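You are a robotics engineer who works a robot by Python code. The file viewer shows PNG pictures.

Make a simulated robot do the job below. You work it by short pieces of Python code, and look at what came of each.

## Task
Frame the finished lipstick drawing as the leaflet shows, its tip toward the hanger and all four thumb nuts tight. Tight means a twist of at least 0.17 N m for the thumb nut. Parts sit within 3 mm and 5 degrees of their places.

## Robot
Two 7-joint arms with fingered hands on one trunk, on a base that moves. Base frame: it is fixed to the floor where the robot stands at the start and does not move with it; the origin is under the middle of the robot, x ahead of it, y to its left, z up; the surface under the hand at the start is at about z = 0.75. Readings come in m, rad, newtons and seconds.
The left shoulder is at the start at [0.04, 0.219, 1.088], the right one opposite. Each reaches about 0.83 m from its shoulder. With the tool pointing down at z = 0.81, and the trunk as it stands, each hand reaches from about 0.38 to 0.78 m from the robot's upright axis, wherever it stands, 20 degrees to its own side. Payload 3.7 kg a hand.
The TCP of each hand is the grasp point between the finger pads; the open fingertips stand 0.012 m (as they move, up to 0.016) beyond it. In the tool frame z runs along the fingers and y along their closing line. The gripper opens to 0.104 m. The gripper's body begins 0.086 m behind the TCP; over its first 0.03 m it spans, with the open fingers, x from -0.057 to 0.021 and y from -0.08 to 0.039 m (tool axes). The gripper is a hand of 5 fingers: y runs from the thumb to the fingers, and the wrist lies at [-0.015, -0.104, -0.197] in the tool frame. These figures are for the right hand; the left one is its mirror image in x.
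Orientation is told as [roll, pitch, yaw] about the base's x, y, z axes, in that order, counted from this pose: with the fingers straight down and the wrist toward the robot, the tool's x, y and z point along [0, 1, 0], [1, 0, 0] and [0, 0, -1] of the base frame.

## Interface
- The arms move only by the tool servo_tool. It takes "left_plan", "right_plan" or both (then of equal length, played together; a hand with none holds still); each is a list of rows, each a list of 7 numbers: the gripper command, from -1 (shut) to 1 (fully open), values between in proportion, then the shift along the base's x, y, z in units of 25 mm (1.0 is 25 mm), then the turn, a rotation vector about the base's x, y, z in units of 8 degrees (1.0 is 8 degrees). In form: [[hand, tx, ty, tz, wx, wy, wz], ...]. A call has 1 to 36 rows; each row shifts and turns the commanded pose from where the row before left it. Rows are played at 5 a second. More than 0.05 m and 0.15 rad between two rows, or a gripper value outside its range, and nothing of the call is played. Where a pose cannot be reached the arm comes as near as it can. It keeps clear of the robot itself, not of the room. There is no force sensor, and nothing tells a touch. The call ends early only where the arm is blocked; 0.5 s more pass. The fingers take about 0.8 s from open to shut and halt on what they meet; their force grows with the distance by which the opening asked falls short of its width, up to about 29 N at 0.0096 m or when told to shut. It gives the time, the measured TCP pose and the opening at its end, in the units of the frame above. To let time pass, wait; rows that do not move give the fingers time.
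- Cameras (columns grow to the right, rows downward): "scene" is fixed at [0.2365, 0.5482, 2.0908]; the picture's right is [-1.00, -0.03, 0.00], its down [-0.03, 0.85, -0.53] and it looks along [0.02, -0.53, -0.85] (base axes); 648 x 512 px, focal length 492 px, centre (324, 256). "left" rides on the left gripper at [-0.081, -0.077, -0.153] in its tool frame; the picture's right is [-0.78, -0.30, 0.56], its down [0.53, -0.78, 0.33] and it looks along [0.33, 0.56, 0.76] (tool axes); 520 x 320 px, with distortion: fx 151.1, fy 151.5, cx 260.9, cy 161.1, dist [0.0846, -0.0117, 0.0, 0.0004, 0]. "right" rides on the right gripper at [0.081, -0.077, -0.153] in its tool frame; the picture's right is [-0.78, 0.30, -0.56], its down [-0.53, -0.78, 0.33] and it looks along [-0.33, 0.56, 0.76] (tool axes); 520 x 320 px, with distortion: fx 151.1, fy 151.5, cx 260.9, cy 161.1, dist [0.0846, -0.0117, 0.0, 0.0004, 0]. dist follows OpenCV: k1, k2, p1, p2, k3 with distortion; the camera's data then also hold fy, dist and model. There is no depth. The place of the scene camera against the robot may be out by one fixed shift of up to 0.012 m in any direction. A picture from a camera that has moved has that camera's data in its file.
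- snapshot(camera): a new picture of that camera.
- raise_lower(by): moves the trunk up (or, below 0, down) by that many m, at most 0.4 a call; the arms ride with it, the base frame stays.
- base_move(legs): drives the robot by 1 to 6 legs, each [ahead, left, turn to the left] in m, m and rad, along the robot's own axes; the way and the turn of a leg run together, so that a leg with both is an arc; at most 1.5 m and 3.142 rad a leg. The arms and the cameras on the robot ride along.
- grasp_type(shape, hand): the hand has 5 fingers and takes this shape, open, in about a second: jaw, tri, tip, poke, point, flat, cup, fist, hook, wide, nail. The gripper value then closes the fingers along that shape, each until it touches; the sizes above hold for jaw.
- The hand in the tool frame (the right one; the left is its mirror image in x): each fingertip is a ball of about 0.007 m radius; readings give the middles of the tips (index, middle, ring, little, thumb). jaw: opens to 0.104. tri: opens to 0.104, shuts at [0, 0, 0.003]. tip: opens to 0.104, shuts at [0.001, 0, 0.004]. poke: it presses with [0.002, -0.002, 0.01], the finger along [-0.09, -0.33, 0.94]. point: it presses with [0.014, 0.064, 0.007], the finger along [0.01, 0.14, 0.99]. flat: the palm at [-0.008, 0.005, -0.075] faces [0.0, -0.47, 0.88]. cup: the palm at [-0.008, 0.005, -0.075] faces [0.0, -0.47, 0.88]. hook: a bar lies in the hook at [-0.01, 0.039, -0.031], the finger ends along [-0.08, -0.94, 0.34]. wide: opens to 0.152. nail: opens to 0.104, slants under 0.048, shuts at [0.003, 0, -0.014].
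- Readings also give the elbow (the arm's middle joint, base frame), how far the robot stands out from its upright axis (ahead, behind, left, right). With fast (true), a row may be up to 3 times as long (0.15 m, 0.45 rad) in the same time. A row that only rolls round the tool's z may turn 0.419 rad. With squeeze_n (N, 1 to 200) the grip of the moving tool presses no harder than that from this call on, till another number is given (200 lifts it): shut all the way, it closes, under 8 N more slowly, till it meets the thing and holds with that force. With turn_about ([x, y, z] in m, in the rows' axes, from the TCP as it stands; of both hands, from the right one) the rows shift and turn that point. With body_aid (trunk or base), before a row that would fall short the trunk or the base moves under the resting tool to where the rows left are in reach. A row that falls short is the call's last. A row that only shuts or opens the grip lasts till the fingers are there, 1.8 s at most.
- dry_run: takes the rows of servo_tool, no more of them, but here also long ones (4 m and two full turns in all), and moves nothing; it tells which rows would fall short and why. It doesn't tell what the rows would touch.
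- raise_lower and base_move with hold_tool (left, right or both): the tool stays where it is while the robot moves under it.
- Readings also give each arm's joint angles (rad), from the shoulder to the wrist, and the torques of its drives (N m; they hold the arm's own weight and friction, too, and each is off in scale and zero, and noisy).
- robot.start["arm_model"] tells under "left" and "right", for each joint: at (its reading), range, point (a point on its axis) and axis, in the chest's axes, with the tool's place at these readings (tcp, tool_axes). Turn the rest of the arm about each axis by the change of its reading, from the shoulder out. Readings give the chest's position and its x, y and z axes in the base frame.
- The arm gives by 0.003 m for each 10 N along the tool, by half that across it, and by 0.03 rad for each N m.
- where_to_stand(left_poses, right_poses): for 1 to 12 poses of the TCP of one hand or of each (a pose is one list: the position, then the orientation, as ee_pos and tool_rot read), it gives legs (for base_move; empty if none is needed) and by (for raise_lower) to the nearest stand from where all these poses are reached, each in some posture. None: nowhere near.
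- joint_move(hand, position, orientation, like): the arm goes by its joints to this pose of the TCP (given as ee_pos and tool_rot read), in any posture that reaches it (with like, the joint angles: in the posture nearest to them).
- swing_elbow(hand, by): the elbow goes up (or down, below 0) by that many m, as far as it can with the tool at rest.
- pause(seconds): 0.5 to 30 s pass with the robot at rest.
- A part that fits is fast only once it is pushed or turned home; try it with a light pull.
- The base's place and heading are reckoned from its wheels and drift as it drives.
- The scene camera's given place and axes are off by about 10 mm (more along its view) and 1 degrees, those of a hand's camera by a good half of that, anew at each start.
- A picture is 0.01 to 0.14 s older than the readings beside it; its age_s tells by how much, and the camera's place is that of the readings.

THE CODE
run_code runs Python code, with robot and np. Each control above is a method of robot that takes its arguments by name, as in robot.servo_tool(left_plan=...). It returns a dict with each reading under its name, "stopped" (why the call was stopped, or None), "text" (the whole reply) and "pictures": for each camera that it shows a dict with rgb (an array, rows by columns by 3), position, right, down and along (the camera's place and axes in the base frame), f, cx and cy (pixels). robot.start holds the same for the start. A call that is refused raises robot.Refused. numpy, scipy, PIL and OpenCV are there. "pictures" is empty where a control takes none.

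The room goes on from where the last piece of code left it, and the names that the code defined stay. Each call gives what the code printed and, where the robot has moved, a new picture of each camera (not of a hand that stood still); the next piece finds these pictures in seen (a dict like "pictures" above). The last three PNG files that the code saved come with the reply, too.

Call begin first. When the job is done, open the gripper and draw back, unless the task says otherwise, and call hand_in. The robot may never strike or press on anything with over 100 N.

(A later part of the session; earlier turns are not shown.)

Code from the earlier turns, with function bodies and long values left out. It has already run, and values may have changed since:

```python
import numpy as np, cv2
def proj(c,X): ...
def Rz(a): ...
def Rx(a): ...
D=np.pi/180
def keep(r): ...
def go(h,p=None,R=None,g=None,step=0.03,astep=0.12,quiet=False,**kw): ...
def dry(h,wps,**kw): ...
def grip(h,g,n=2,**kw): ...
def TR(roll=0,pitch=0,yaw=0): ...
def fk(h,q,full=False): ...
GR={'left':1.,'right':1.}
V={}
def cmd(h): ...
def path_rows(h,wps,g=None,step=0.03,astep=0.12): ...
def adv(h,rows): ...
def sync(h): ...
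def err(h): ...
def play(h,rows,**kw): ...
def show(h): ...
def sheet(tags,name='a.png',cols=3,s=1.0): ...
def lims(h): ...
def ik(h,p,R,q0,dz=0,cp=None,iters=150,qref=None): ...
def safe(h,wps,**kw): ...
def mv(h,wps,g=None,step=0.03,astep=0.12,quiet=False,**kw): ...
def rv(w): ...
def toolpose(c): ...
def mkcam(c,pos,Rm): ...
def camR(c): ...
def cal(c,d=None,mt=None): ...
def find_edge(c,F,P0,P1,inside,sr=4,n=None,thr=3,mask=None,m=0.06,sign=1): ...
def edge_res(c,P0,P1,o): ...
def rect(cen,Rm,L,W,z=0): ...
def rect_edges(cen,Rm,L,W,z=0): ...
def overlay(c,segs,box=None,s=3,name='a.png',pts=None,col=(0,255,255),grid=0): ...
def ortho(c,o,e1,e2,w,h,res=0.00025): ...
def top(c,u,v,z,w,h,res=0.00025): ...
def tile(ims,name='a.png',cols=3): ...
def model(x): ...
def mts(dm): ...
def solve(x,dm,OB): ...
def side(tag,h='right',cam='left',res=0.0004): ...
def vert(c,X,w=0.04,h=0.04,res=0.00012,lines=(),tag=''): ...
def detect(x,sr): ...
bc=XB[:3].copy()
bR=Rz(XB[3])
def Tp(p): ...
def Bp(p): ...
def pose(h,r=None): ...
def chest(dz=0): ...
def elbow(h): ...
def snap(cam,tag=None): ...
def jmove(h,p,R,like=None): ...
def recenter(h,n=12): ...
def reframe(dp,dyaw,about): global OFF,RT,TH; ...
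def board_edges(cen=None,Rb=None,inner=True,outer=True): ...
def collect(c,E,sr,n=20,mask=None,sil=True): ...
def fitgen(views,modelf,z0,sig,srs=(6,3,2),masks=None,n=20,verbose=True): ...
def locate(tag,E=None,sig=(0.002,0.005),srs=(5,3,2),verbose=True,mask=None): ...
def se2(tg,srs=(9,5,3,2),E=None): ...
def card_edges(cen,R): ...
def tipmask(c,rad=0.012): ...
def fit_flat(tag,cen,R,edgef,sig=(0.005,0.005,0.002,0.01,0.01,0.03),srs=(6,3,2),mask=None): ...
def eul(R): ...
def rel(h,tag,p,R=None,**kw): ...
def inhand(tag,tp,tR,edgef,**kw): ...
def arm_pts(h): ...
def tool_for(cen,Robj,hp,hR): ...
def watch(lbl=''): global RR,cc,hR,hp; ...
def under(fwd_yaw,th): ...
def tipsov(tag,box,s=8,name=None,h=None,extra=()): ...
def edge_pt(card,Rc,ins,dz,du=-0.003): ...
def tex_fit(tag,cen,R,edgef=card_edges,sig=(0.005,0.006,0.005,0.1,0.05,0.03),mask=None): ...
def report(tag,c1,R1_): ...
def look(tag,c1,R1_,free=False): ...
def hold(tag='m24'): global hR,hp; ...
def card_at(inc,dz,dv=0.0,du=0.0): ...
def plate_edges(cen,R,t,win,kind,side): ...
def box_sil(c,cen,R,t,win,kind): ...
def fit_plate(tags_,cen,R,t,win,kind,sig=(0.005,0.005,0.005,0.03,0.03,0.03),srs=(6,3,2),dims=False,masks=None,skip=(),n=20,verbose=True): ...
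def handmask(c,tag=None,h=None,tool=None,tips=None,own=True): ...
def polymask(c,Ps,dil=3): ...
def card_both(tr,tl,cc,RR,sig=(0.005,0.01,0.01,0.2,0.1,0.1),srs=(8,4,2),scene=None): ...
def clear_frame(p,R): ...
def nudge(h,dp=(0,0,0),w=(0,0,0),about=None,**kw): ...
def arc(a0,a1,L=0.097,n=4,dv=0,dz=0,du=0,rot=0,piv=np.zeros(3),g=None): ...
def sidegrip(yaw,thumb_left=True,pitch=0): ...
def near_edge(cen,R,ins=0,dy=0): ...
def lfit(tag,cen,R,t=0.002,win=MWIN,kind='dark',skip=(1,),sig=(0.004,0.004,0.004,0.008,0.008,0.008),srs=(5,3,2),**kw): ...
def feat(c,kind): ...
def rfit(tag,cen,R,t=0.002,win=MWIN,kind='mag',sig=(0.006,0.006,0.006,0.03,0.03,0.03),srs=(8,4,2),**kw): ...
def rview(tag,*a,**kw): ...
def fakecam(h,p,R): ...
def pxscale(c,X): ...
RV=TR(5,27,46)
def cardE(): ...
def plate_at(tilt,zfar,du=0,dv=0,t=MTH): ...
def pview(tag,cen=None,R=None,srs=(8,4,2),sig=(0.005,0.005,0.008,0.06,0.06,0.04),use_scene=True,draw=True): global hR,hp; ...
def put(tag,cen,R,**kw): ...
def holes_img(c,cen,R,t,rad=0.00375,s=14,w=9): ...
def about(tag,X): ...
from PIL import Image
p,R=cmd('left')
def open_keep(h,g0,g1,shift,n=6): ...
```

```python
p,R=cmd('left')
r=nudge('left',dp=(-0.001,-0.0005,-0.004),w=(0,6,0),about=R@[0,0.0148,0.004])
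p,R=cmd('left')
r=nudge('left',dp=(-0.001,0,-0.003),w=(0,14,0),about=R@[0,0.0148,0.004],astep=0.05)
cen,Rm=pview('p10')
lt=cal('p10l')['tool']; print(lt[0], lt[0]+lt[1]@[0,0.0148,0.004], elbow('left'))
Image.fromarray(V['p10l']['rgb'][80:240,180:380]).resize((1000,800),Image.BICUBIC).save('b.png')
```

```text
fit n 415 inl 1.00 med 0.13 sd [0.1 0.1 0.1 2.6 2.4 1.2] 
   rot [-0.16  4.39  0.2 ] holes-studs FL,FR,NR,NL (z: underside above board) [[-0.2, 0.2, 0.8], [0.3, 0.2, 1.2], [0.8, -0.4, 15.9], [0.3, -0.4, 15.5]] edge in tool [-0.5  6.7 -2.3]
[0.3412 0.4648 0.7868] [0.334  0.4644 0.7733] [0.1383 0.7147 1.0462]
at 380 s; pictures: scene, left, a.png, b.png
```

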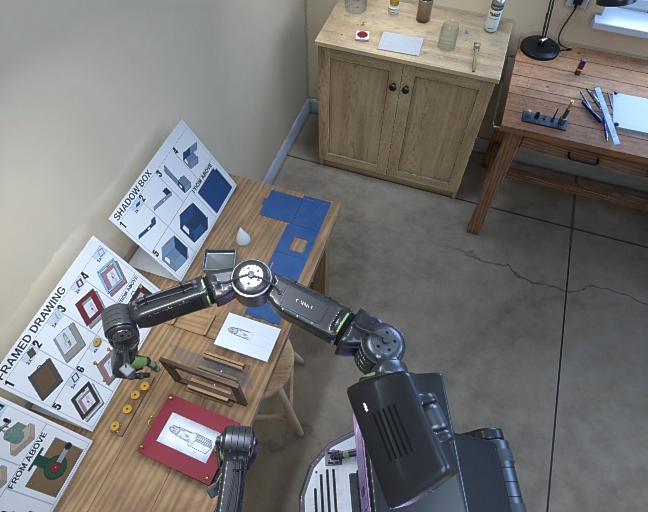

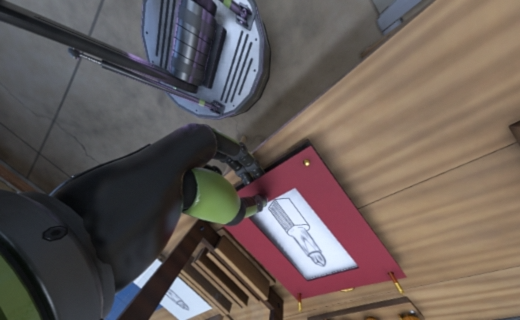

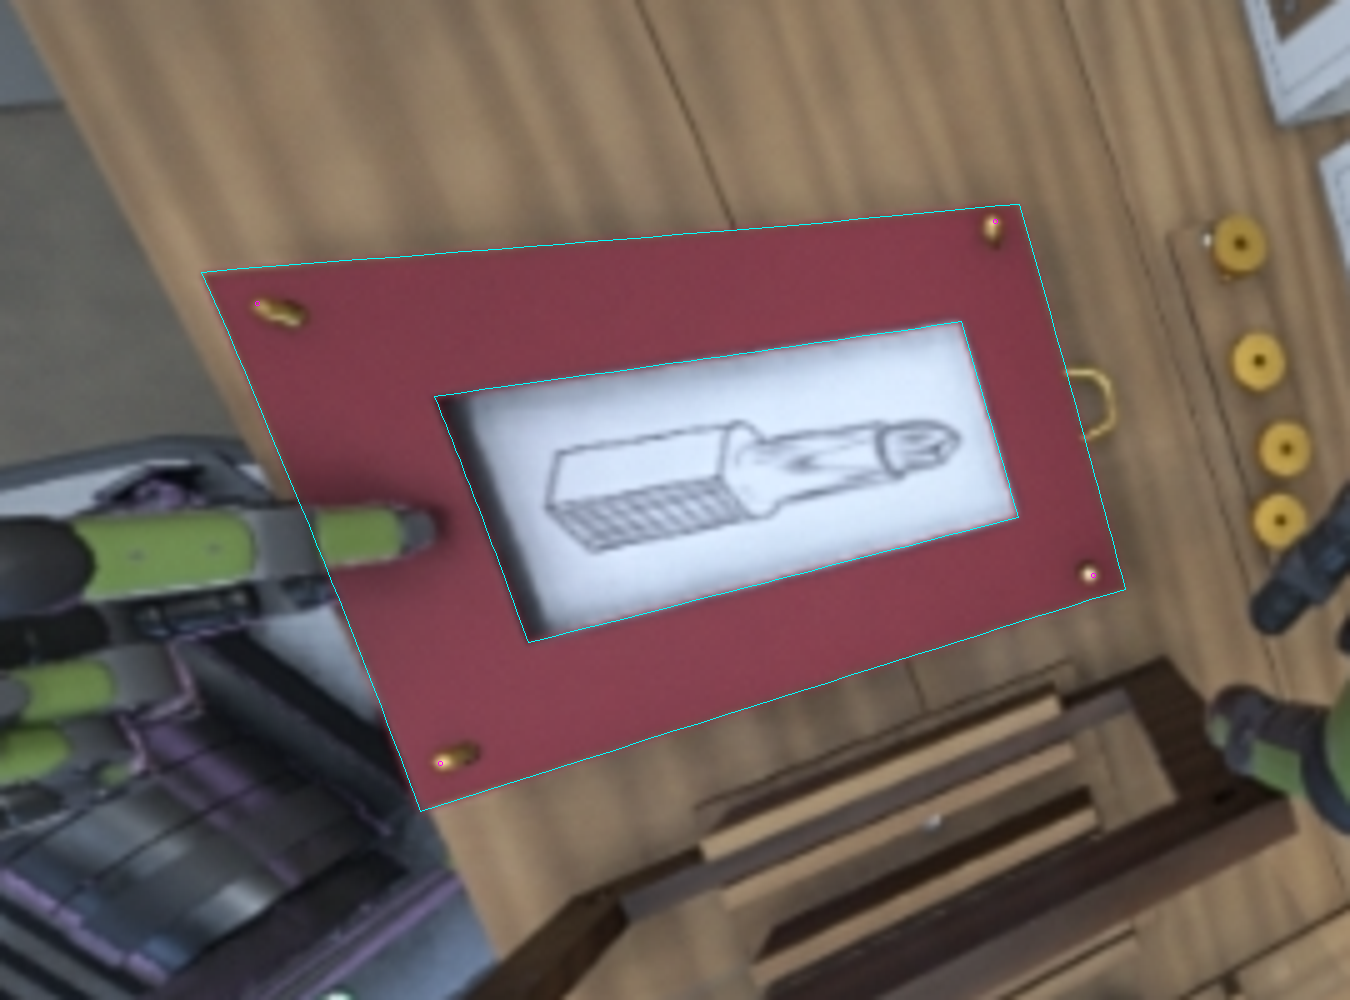

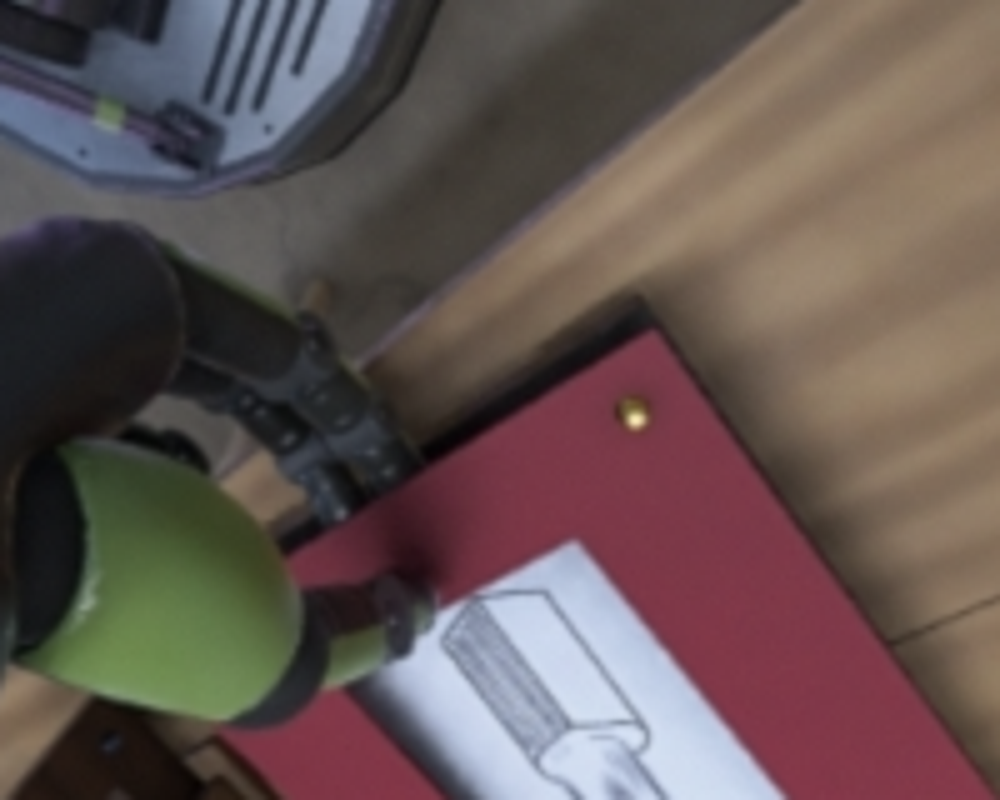

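```python
r=nudge('left',dp=(-0.006,0,0.0003),step=0.0012)
cen,Rm=pview('p11',cen=cen,R=Rm,draw=False)
r=nudge('left',dp=(-0.007,0,0.0),step=0.0012)
c0,R0_=plate_at(1,0.0005)
cen,Rm=pview('p12',cen=c0,R=R0_)
Image.fromarray(V['p12l']['rgb'][80:240,180:380]).resize((1000,800),Image.BICUBIC).save('b.png')
```

```text
fit n 440 inl 0.98 med 0.16 sd [0.1 0.1 0.1 2.6 2.3 0.9] 
   rot [-0.21  4.61  0.19] holes-studs FL,FR,NR,NL (z: underside above board) [[0.0, 0.1, 0.4], [0.5, 0.1, 0.9], [1.1, -0.5, 16.2], [0.6, -0.5, 15.7]] edge in tool [-0.1  2.3  2. ]
  fit n 449 inl 0.99 med 0.15 sd [0.1 0.1 0.1 2.6 2.1 0.9] 
   rot [-0.19  4.64  0.2 ] holes-studs FL,FR,NR,NL (z: underside above board) [[0.0, 0.2, 0.3], [0.5, 0.2, 0.7], [1.2, -0.5, 16.2], [0.6, -0.5, 15.8]] edge in tool [-0.3 -3.1  7.4]
at 383 s; pictures: scene, left, a.png, b.png
```

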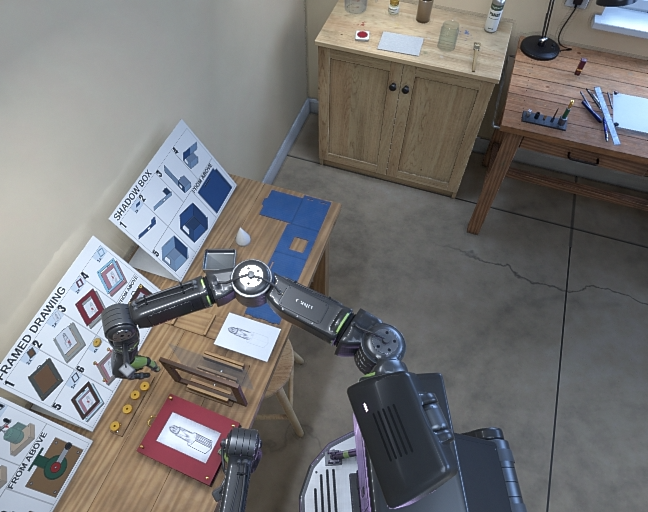

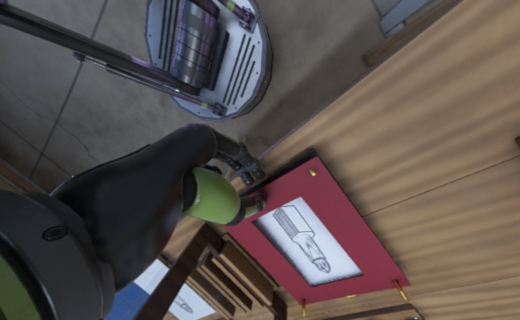

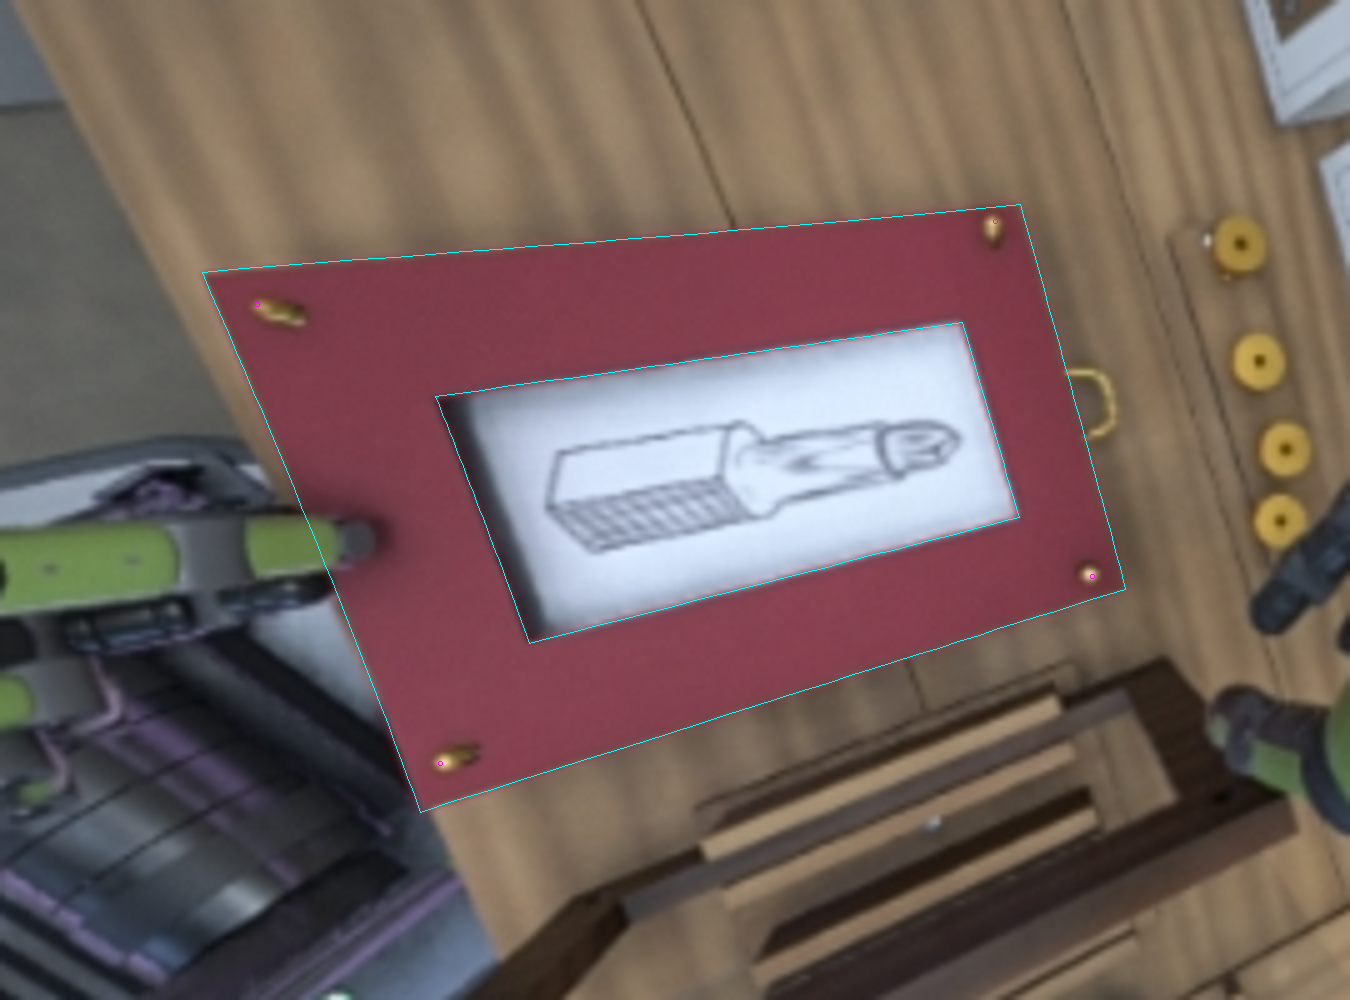

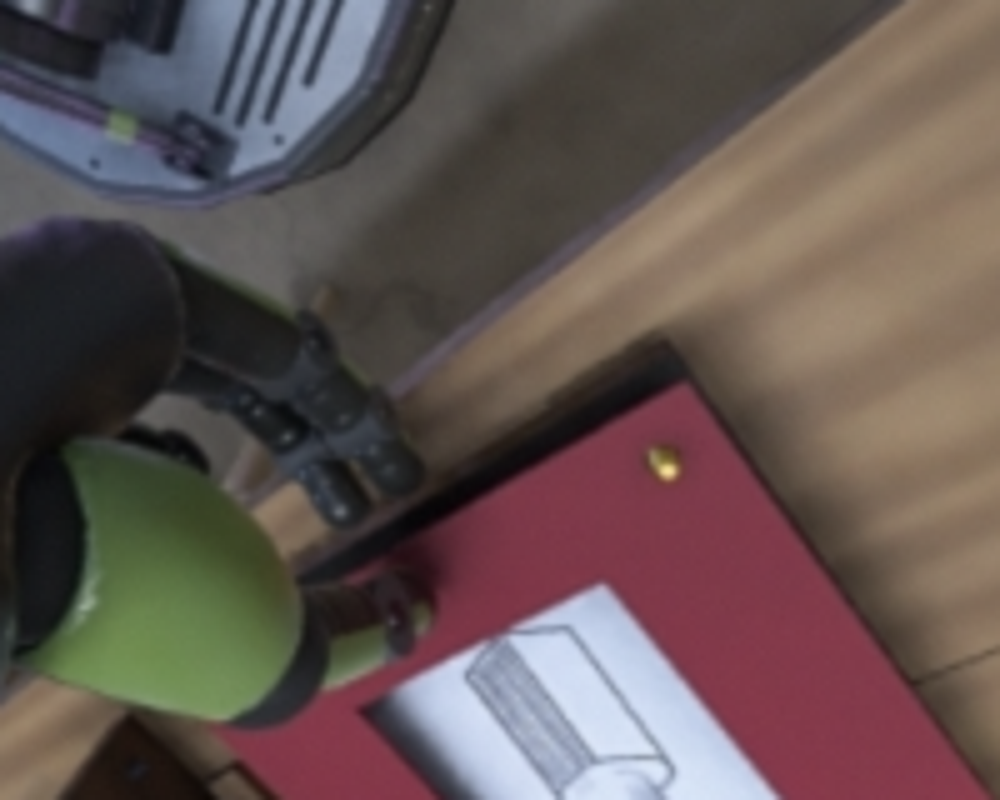

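```python
p,R=cmd('left')
mv('left',[(p+[-0.008,0,0.005],R),(p+[-0.012,0,0.04],R),([0.343,0.466,0.825],under(0,70))],step=0.015,astep=0.08)
grip('left',-1,2,squeeze_n=10)
mv('left',[([0.344,0.466,0.800],under(0,70))],step=0.008)
cen,Rm=pview('p13',cen=cen,R=Rm,draw=False)
print(cal('p13l')['tool'][0])
mv('left',[([0.344,0.466,0.789],under(0,70))],step=0.002)
cen,Rm=pview('p14',cen=plate_at(2.5,0.0005)[0],R=plate_at(2.5,0.0005)[1])
print(cal('p14l')['tool'][0])
Image.fromarray(V['p14l']['rgb'][80:240,180:380]).resize((1000,800),Image.BICUBIC).save('b.png')
```

```text
left p [0.3448 0.4664 0.8234] rpy [ -0.1  19.8 180. ] err [ 1.8  0.4 -1.6  0.1  0.2  0. ] open 0.0158 q [ 1.48 -0.13 -1.59  1.18  1.71 -1.73 -2.29] t 386.0
left p [0.3452 0.4666 0.8234] rpy [ -0.1  19.9 180. ] err [ 2.2  0.6 -1.6  0.1  0.1  0. ] open 0.0001 q [ 1.48 -0.13 -1.59  1.18  1.71 -1.72 -2.29] t 387.3
left p [0.3462 0.4658 0.7971] rpy [ -0.1  19.9 180. ] err [ 2.2 -0.2 -2.9  0.1  0.1  0. ] open 0.0001 q [ 1.44 -0.14 -1.62  1.15  1.68 -1.69 -2.31] t 388.5
  fit n 320 inl 1.00 med 0.10 sd [0.1 0.1 0.1 2.7 2.6 0.9] 
   rot [-0.14  4.06  0.23] holes-studs FL,FR,NR,NL (z: underside above board) [[-0.4, 0.3, 1.3], [0.2, 0.3, 1.7], [0.7, -0.5, 15.2], [0.1, -0.5, 14.9]] edge in tool [ 0.8 15.2 11.3]
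[0.3451 0.4659 0.7985]
left p [0.3461 0.4673 0.7891] rpy [ -0.2  19.9 179.9] err [ 2.1  1.3  0.1  0.2  0.1 -0. ] open 0.0001 q [ 1.43 -0.14 -1.64  1.14  1.68 -1.67 -2.32] t 390.0
  fit n 325 inl 0.99 med 0.16 sd [0.1 0.1 0.2 2.9 2.5 0.9] 
   rot [ 0.16 -0.3   0.28] holes-studs FL,FR,NR,NL (z: underside above board) [[-0.6, 0.1, 1.3], [0.1, 0.1, 1.0], [0.1, -0.8, -0.0], [-0.6, -0.8, 0.3]] edge in tool [ 1.9 17.9 17. ]
[0.345  0.4666 0.789 ]
at 390 s; pictures: scene, left, a.png, b.png
```

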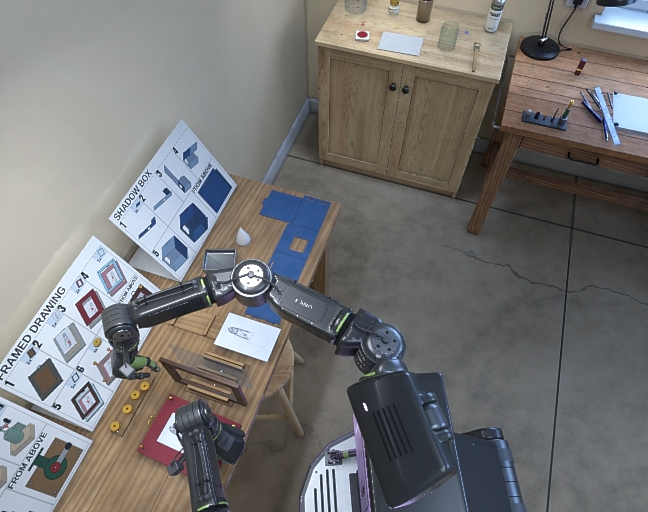

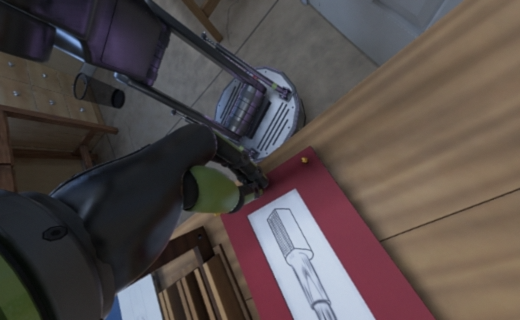

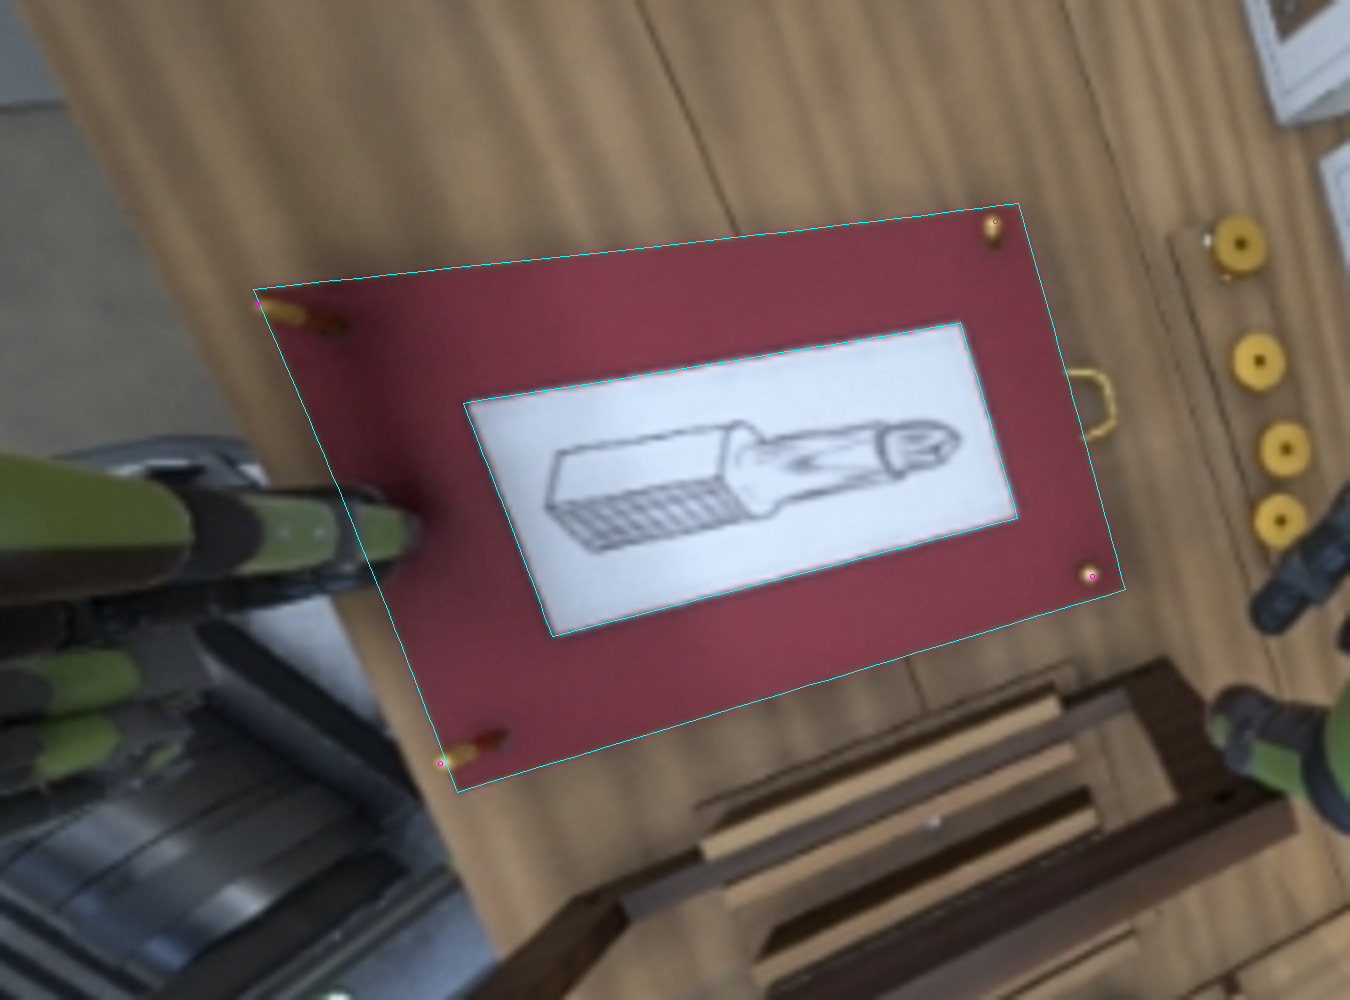

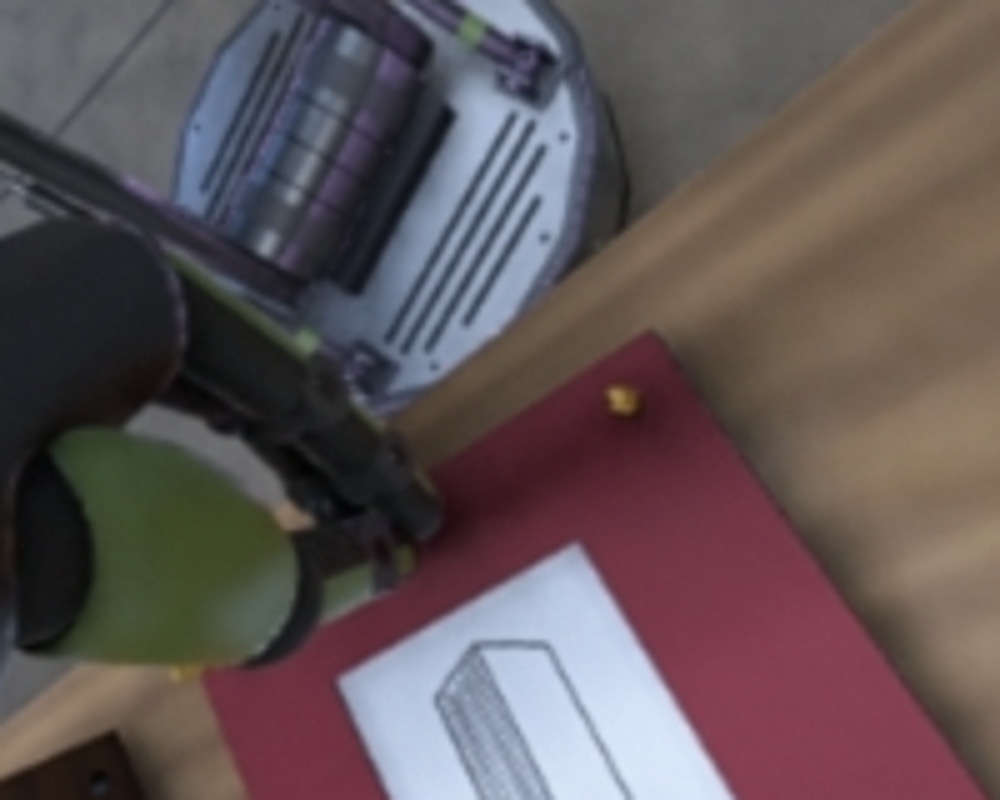

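```python
mv('left',[([0.335,0.466,0.83],under(0,70)),([0.29,0.48,0.87],under(0,45)),([0.26,0.48,0.88],under(0,15))],step=0.03,astep=0.1)
c0,R0_=plate_at(0,0.0)
cen,Rm=pview('p15',cen=c0,R=R0_)
mat_c,mat_R=cen.copy(),Rm.copy()
Image.fromarray(V['p15']['rgb']).resize((1560,960),Image.BICUBIC).save('b.png')
Image.fromarray(V['p15s']['rgb'][310:500,90:300]).resize((1260,1140),Image.BICUBIC).save('c.png')
print(cmd('left'))
```

```text
left p [0.2634 0.4787 0.8774] rpy [   0.9   75.1 -179.3] err [ 3.4 -1.3 -2.6 -0.2 -0.1 -0.2] open 0.0001 q [ 1.55  0.21 -1.79  2.38  0.74 -1.54 -1.38] t 393.1
  fit n 479 inl 1.00 med 0.15 sd [0.1 0.1 0.1 2.8 2.  0.8] 
   rot [0.2  0.27 0.29] holes-studs FL,FR,NR,NL (z: underside above board) [[-0.0, 0.1, 0.1], [0.6, 0.1, -0.4], [0.6, -0.9, 0.5], [-0.0, -0.9, 1.0]] edge in tool [14.4 88.5 99.1]
(array([0.26, 0.48, 0.88]), array([[ 0.    , -0.2588,  0.9659],
       [-1.    ,  0.    , -0.    ],
       [ 0.    , -0.9659, -0.2588]]))
at 393 s; pictures: scene, left, a.png, b.png, c.png
```

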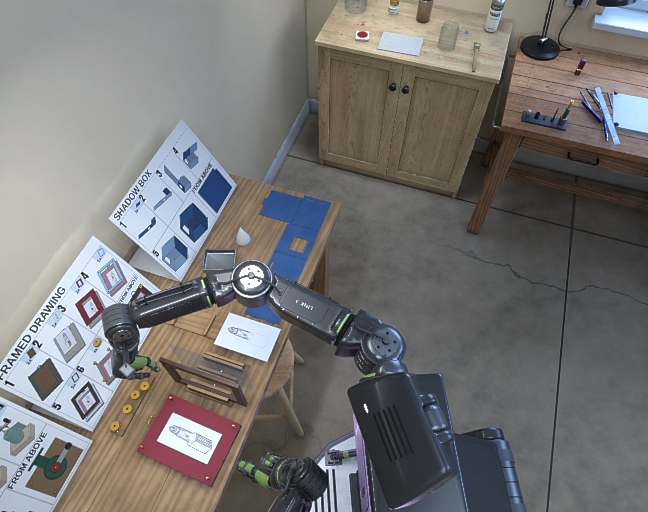

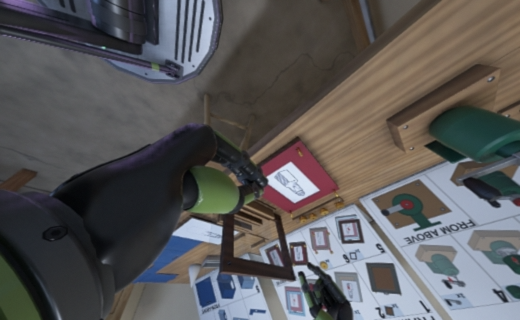

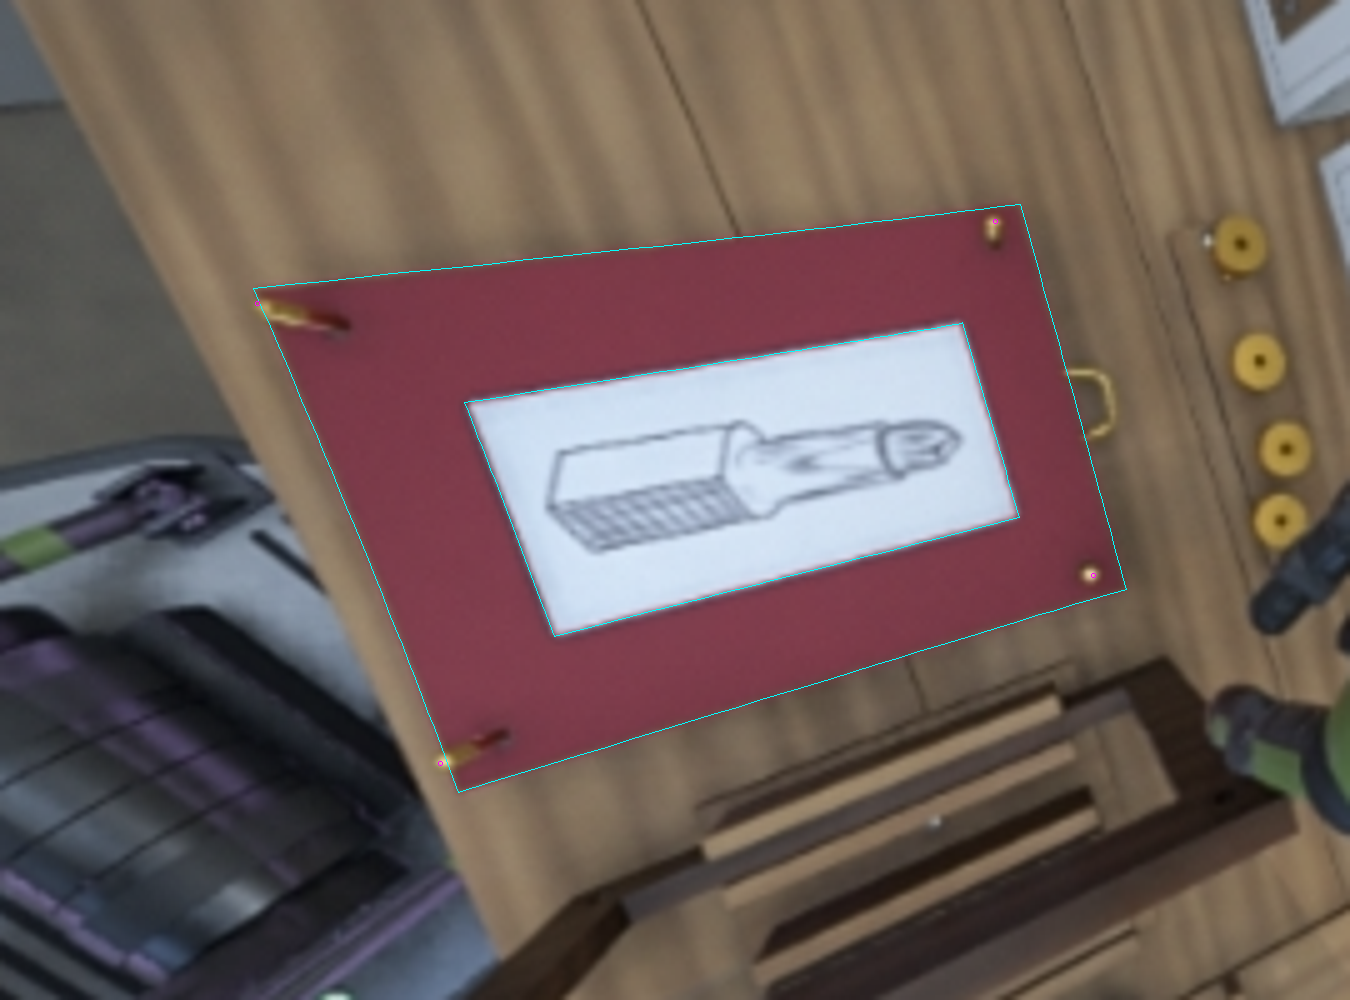

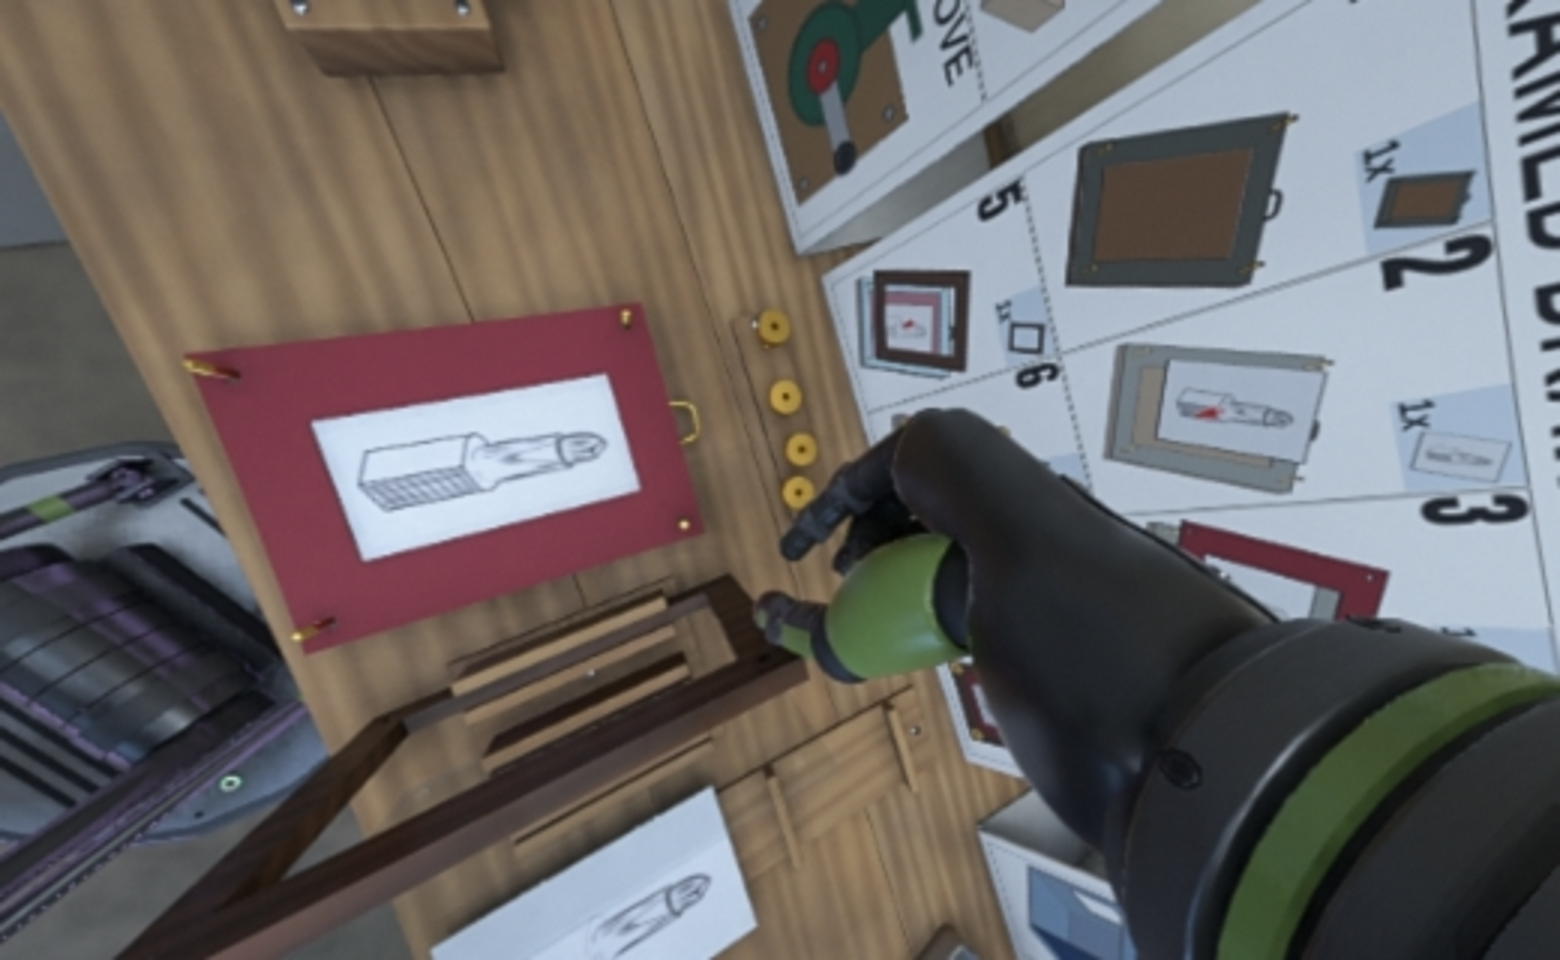

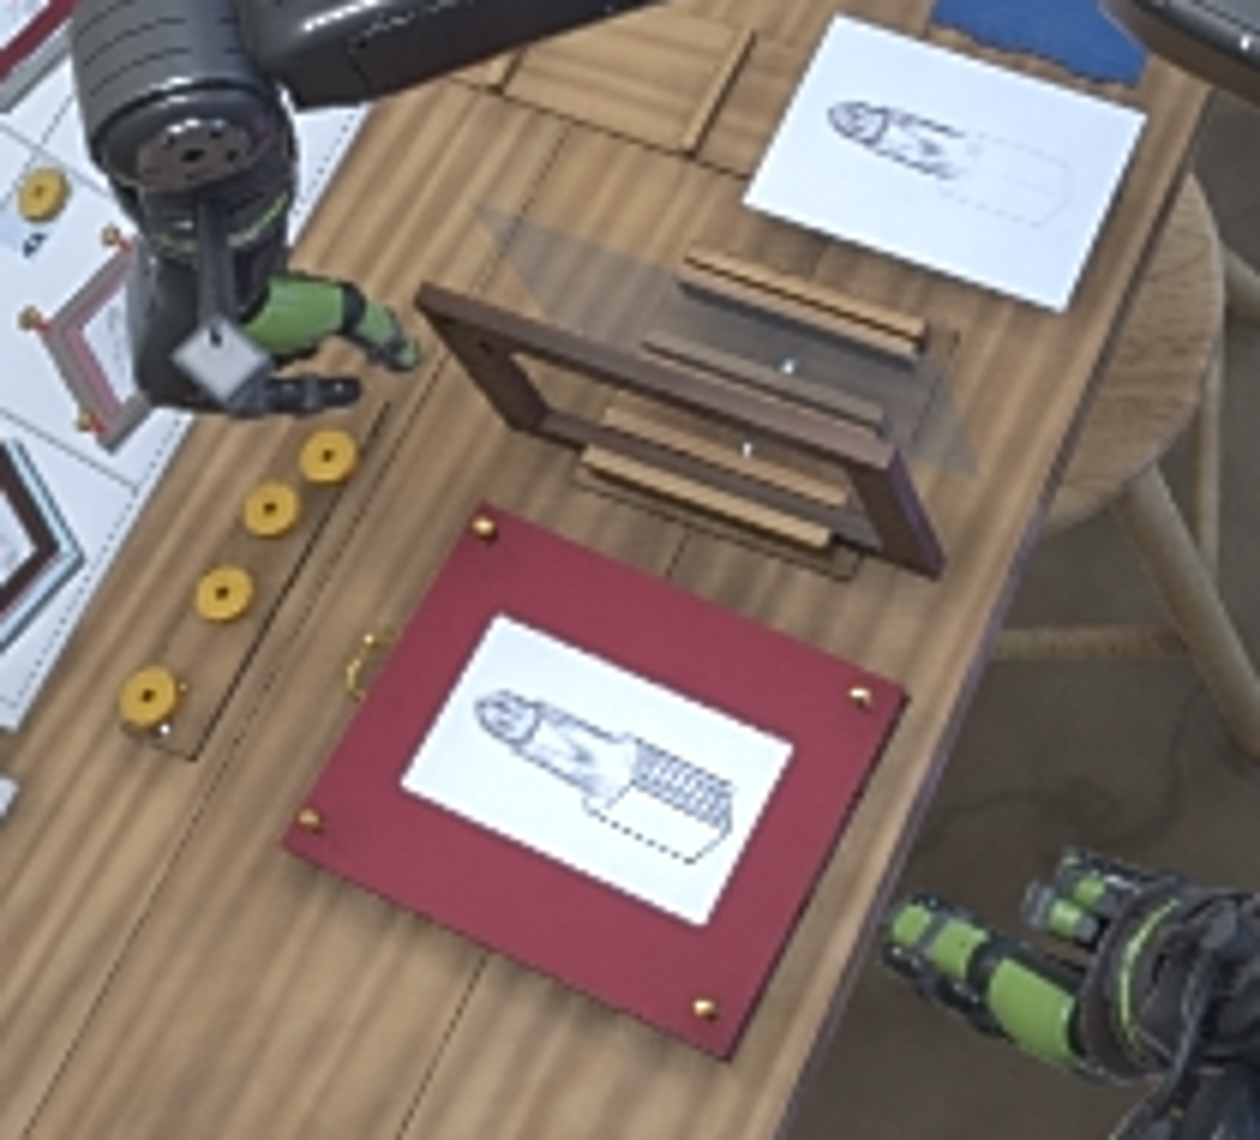

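```python
print(cmd('right'), eul(cmd('right')[1]))
Rside=Rz(80*D)@TR(0,-45,0)
wpr=[([0.570,0.385,1.0],RV),([0.53,0.27,1.02],Rz(60*D)@TR(0,-10,0)),([0.45,0.14,1.0],Rside),([0.45,0.14,0.93],Rside)]
print(dry('right',wpr))
print([k for k in V.keys()])
```

```text
(array([0.57 , 0.385, 0.905]), array([[-0.6891,  0.6189, -0.3769],
       [ 0.7205,  0.6409, -0.2648],
       [ 0.0777, -0.454 , -0.8876]])) [-152.91   -4.45  133.73]
every row is in reach
right fingertips at the last pose, as now bent (base frame): [[0.475, -0.022, 0.938], [0.456, -0.068, 0.961], [0.466, -0.084, 0.965], [0.472, -0.094, 0.968], [0.463, -0.041, 0.917]]
['r0', 'l0', 's0', 'l1', 'r1', 'lc0', 'lc1', 'lc2', 'lc3', 'lc4', 'lc5', 'lc6', 'lc7', 'lc8', 'rc0', 'rc1', 's1', 'rc1b', 'rc2', 'rc3', 'rc4', 'rc5', 'rc6', 'rc7', 'rc8', 'rc9', 'rc10', 'jaw1', 'jaw-0.5', 'jaw-0.94', 'wide1', 'wide0.45', 'nail-0.5', 'nail-1', 'tip-0.5', 'tri-0.5', 'ln0', 'ln1', 'ln2', 'ln3', 'rn0', 'l2', 's2', 'rd0', 'rd1', 'rd2', 'rd3', 'k0', 'k1', 'k2', 'k3', 'k4', 'k5', 'k6', 'k7', 'k8', 'k9', 'k10', 'k11', 'k12', 'k12l', 'k13', 's3', 'kw', 'k14', 'm0', 'm1', 'm2', 'm3', 'm4', 'm5', 'm6', 'm7', 'm8', 'm9', 'm10', 'm11', 'm12', 'm13', 'm14', 'k15', 'm15', 'm16', 'm17', 'm18', 'm19', 'm20', 'm21', 'm22', 'm23', 'm24', 'm25', 'm25l', 'm25s', 'm26', 'm26l', 'm26s', 'm27', 'm27l', 'm27s', 'm28', 'm28l', 'm28s', 'm29', 'm29l', 'm29s', 'm30', 'm30l', 'm30s', 'm31', 'm31l', 'm31s', 'm32', 'm32l', 'm32s', 'm33', 'm33l', 'm33s', 'm34', 'm34l', 'm34s', 'm35', 'm35l', 'm35s', 'v0', 'v1', 'v2', 'n0', 'n1', 'n2', 'n3', 'n4', 'n4l', 'n5', 'n5l', 'n6', 'n6l', 'n7', 'n7l', 'n8', 'n8l', 'n9l', 'n9s', 'pv0', 'pv0l', 'p0', 'p0l', 'p0s', 'p1', 'p1l', 'p1s', 'p2', 'p2l', 'p2s', 'p3', 'p3l', 'p3s', 'p4', 'p4l', 'p4s', 'p5', 'p5l', 'p5s', 'p6', 'p6l', 'p6s',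 'p7', 'p7l', 'p7s', 'p8', 'p8l', 'p8s', 'p9', 'p9l', 'p9s', 'p10', 'p10l', 'p10s', 'p11', 'p11l', 'p11s', 'p12', 'p12l', 'p12s', 'p13', 'p13l', 'p13s', 'p14', 'p14l', 'p14s', 'p15', 'p15l', 'p15s']
at 393 s; pictures: scene
```

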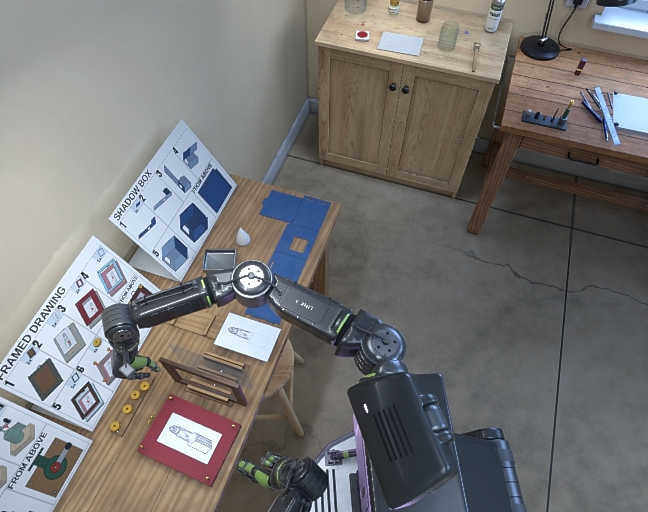

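```python
import cv2
def ortho_arr(c,o,e1,e2,w,h,res):
    nx,ny=int(w/res),int(h/res)
    xs=(np.arange(nx)-nx/2+0.5)*res; ys=(np.arange(ny)-ny/2+0.5)*res
    Xg,Yg=np.meshgrid(xs,ys); P=np.array(o)+Xg.reshape(-1,1)*np.array(e1)+Yg.reshape(-1,1)*np.array(e2)
    uv=proj(c,P).astype(np.float32).reshape(ny,nx,2)
    return cv2.remap(c['rgb'].astype(np.float32),uv[...,0],uv[...,1],cv2.INTER_CUBIC)
def reg(a,b,res,mode=cv2.MOTION_EUCLIDEAN):
    ga=a.mean(2); gb=b.mean(2)
    ga=ga-cv2.GaussianBlur(ga,(0,0),12); gb=gb-cv2.GaussianBlur(gb,(0,0),12)
    W=np.eye(2,3,dtype=np.float32)
    cc,W=cv2.findTransformECC(ga,gb,W,mode,(cv2.TERM_CRITERIA_EPS|cv2.TERM_CRITERIA_COUNT,200,1e-6),None,1)
    c=np.array([a.shape[1]/2-.5,a.shape[0]/2-.5,1]); d=W@c-c[:2]
    return cc,d*res,np.arctan2(W[1,0],W[0,0])
print(cal('p4').keys())
A=ortho_arr(cal('p4'),bc+[0.004,0,-0.001],bR[:,0],bR[:,1],0.125,0.055,0.0003)
for t in ['p5','p6','p8','p15']:
    B_=ortho_arr(cal(t),bc+[0.004,0,-0.001],bR[:,0],bR[:,1],0.125,0.055,0.0003)
    print(t,reg(A,B_,0.0003))
```

```text
dict_keys(['f', 'fy', 'cx', 'cy', 'dist', 'rgb', 'cam', 'position', 'R', 'tool'])
p5 (0.9966364459470928, array([0., 0.]), np.float32(-0.00025551012))
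p6 (0.9858837567305548, array([-0.0003, -0.    ]), np.float32(0.0004772475))
p8 (0.9894280921051918, array([-0.0003, -0.    ]), np.float32(0.00049898814))
p15 (0.9851761936087456, array([-0.0001, -0.0001]), np.float32(0.0003589052))
at 393 s; pictures: none, as the robot has not moved
```

```python
mv('right',wpr,step=0.03,astep=0.12)
Rs=sidegrip(4.6-7)
wp=[([0.26,0.48,0.88],Rz(-10*D)@Rx(45*D)@TR(0,-75,0)),([0.27,0.36,0.86],Rz(-3*D)@Rs),([0.28,0.291,0.837],Rs)]
print(dry('left',wp))
snap('right','q0'); snap('scene','q0s')
Image.fromarray(V['q0']['rgb']).resize((1560,960),Image.BICUBIC).save('b.png')
```

```text
right p [0.4487 0.1397 0.9311] rpy [  0.1 -45.1  79.8] err [-1.3 -0.3  1.1  0.2  0.1 -0.1] open 0.0132 q [ 2.1   1.88 -2.2   1.6   2.88 -1.13 -1.63] t 397.3
every row is in reach
left fingertips at the last pose, as now bent (base frame): [[0.371, 0.164, 0.825], [0.369, 0.163, 0.842], [0.31, 0.2, 0.859], [0.306, 0.203, 0.871], [0.371, 0.17, 0.834]]
at 397 s; pictures: scene, right, b.png
```

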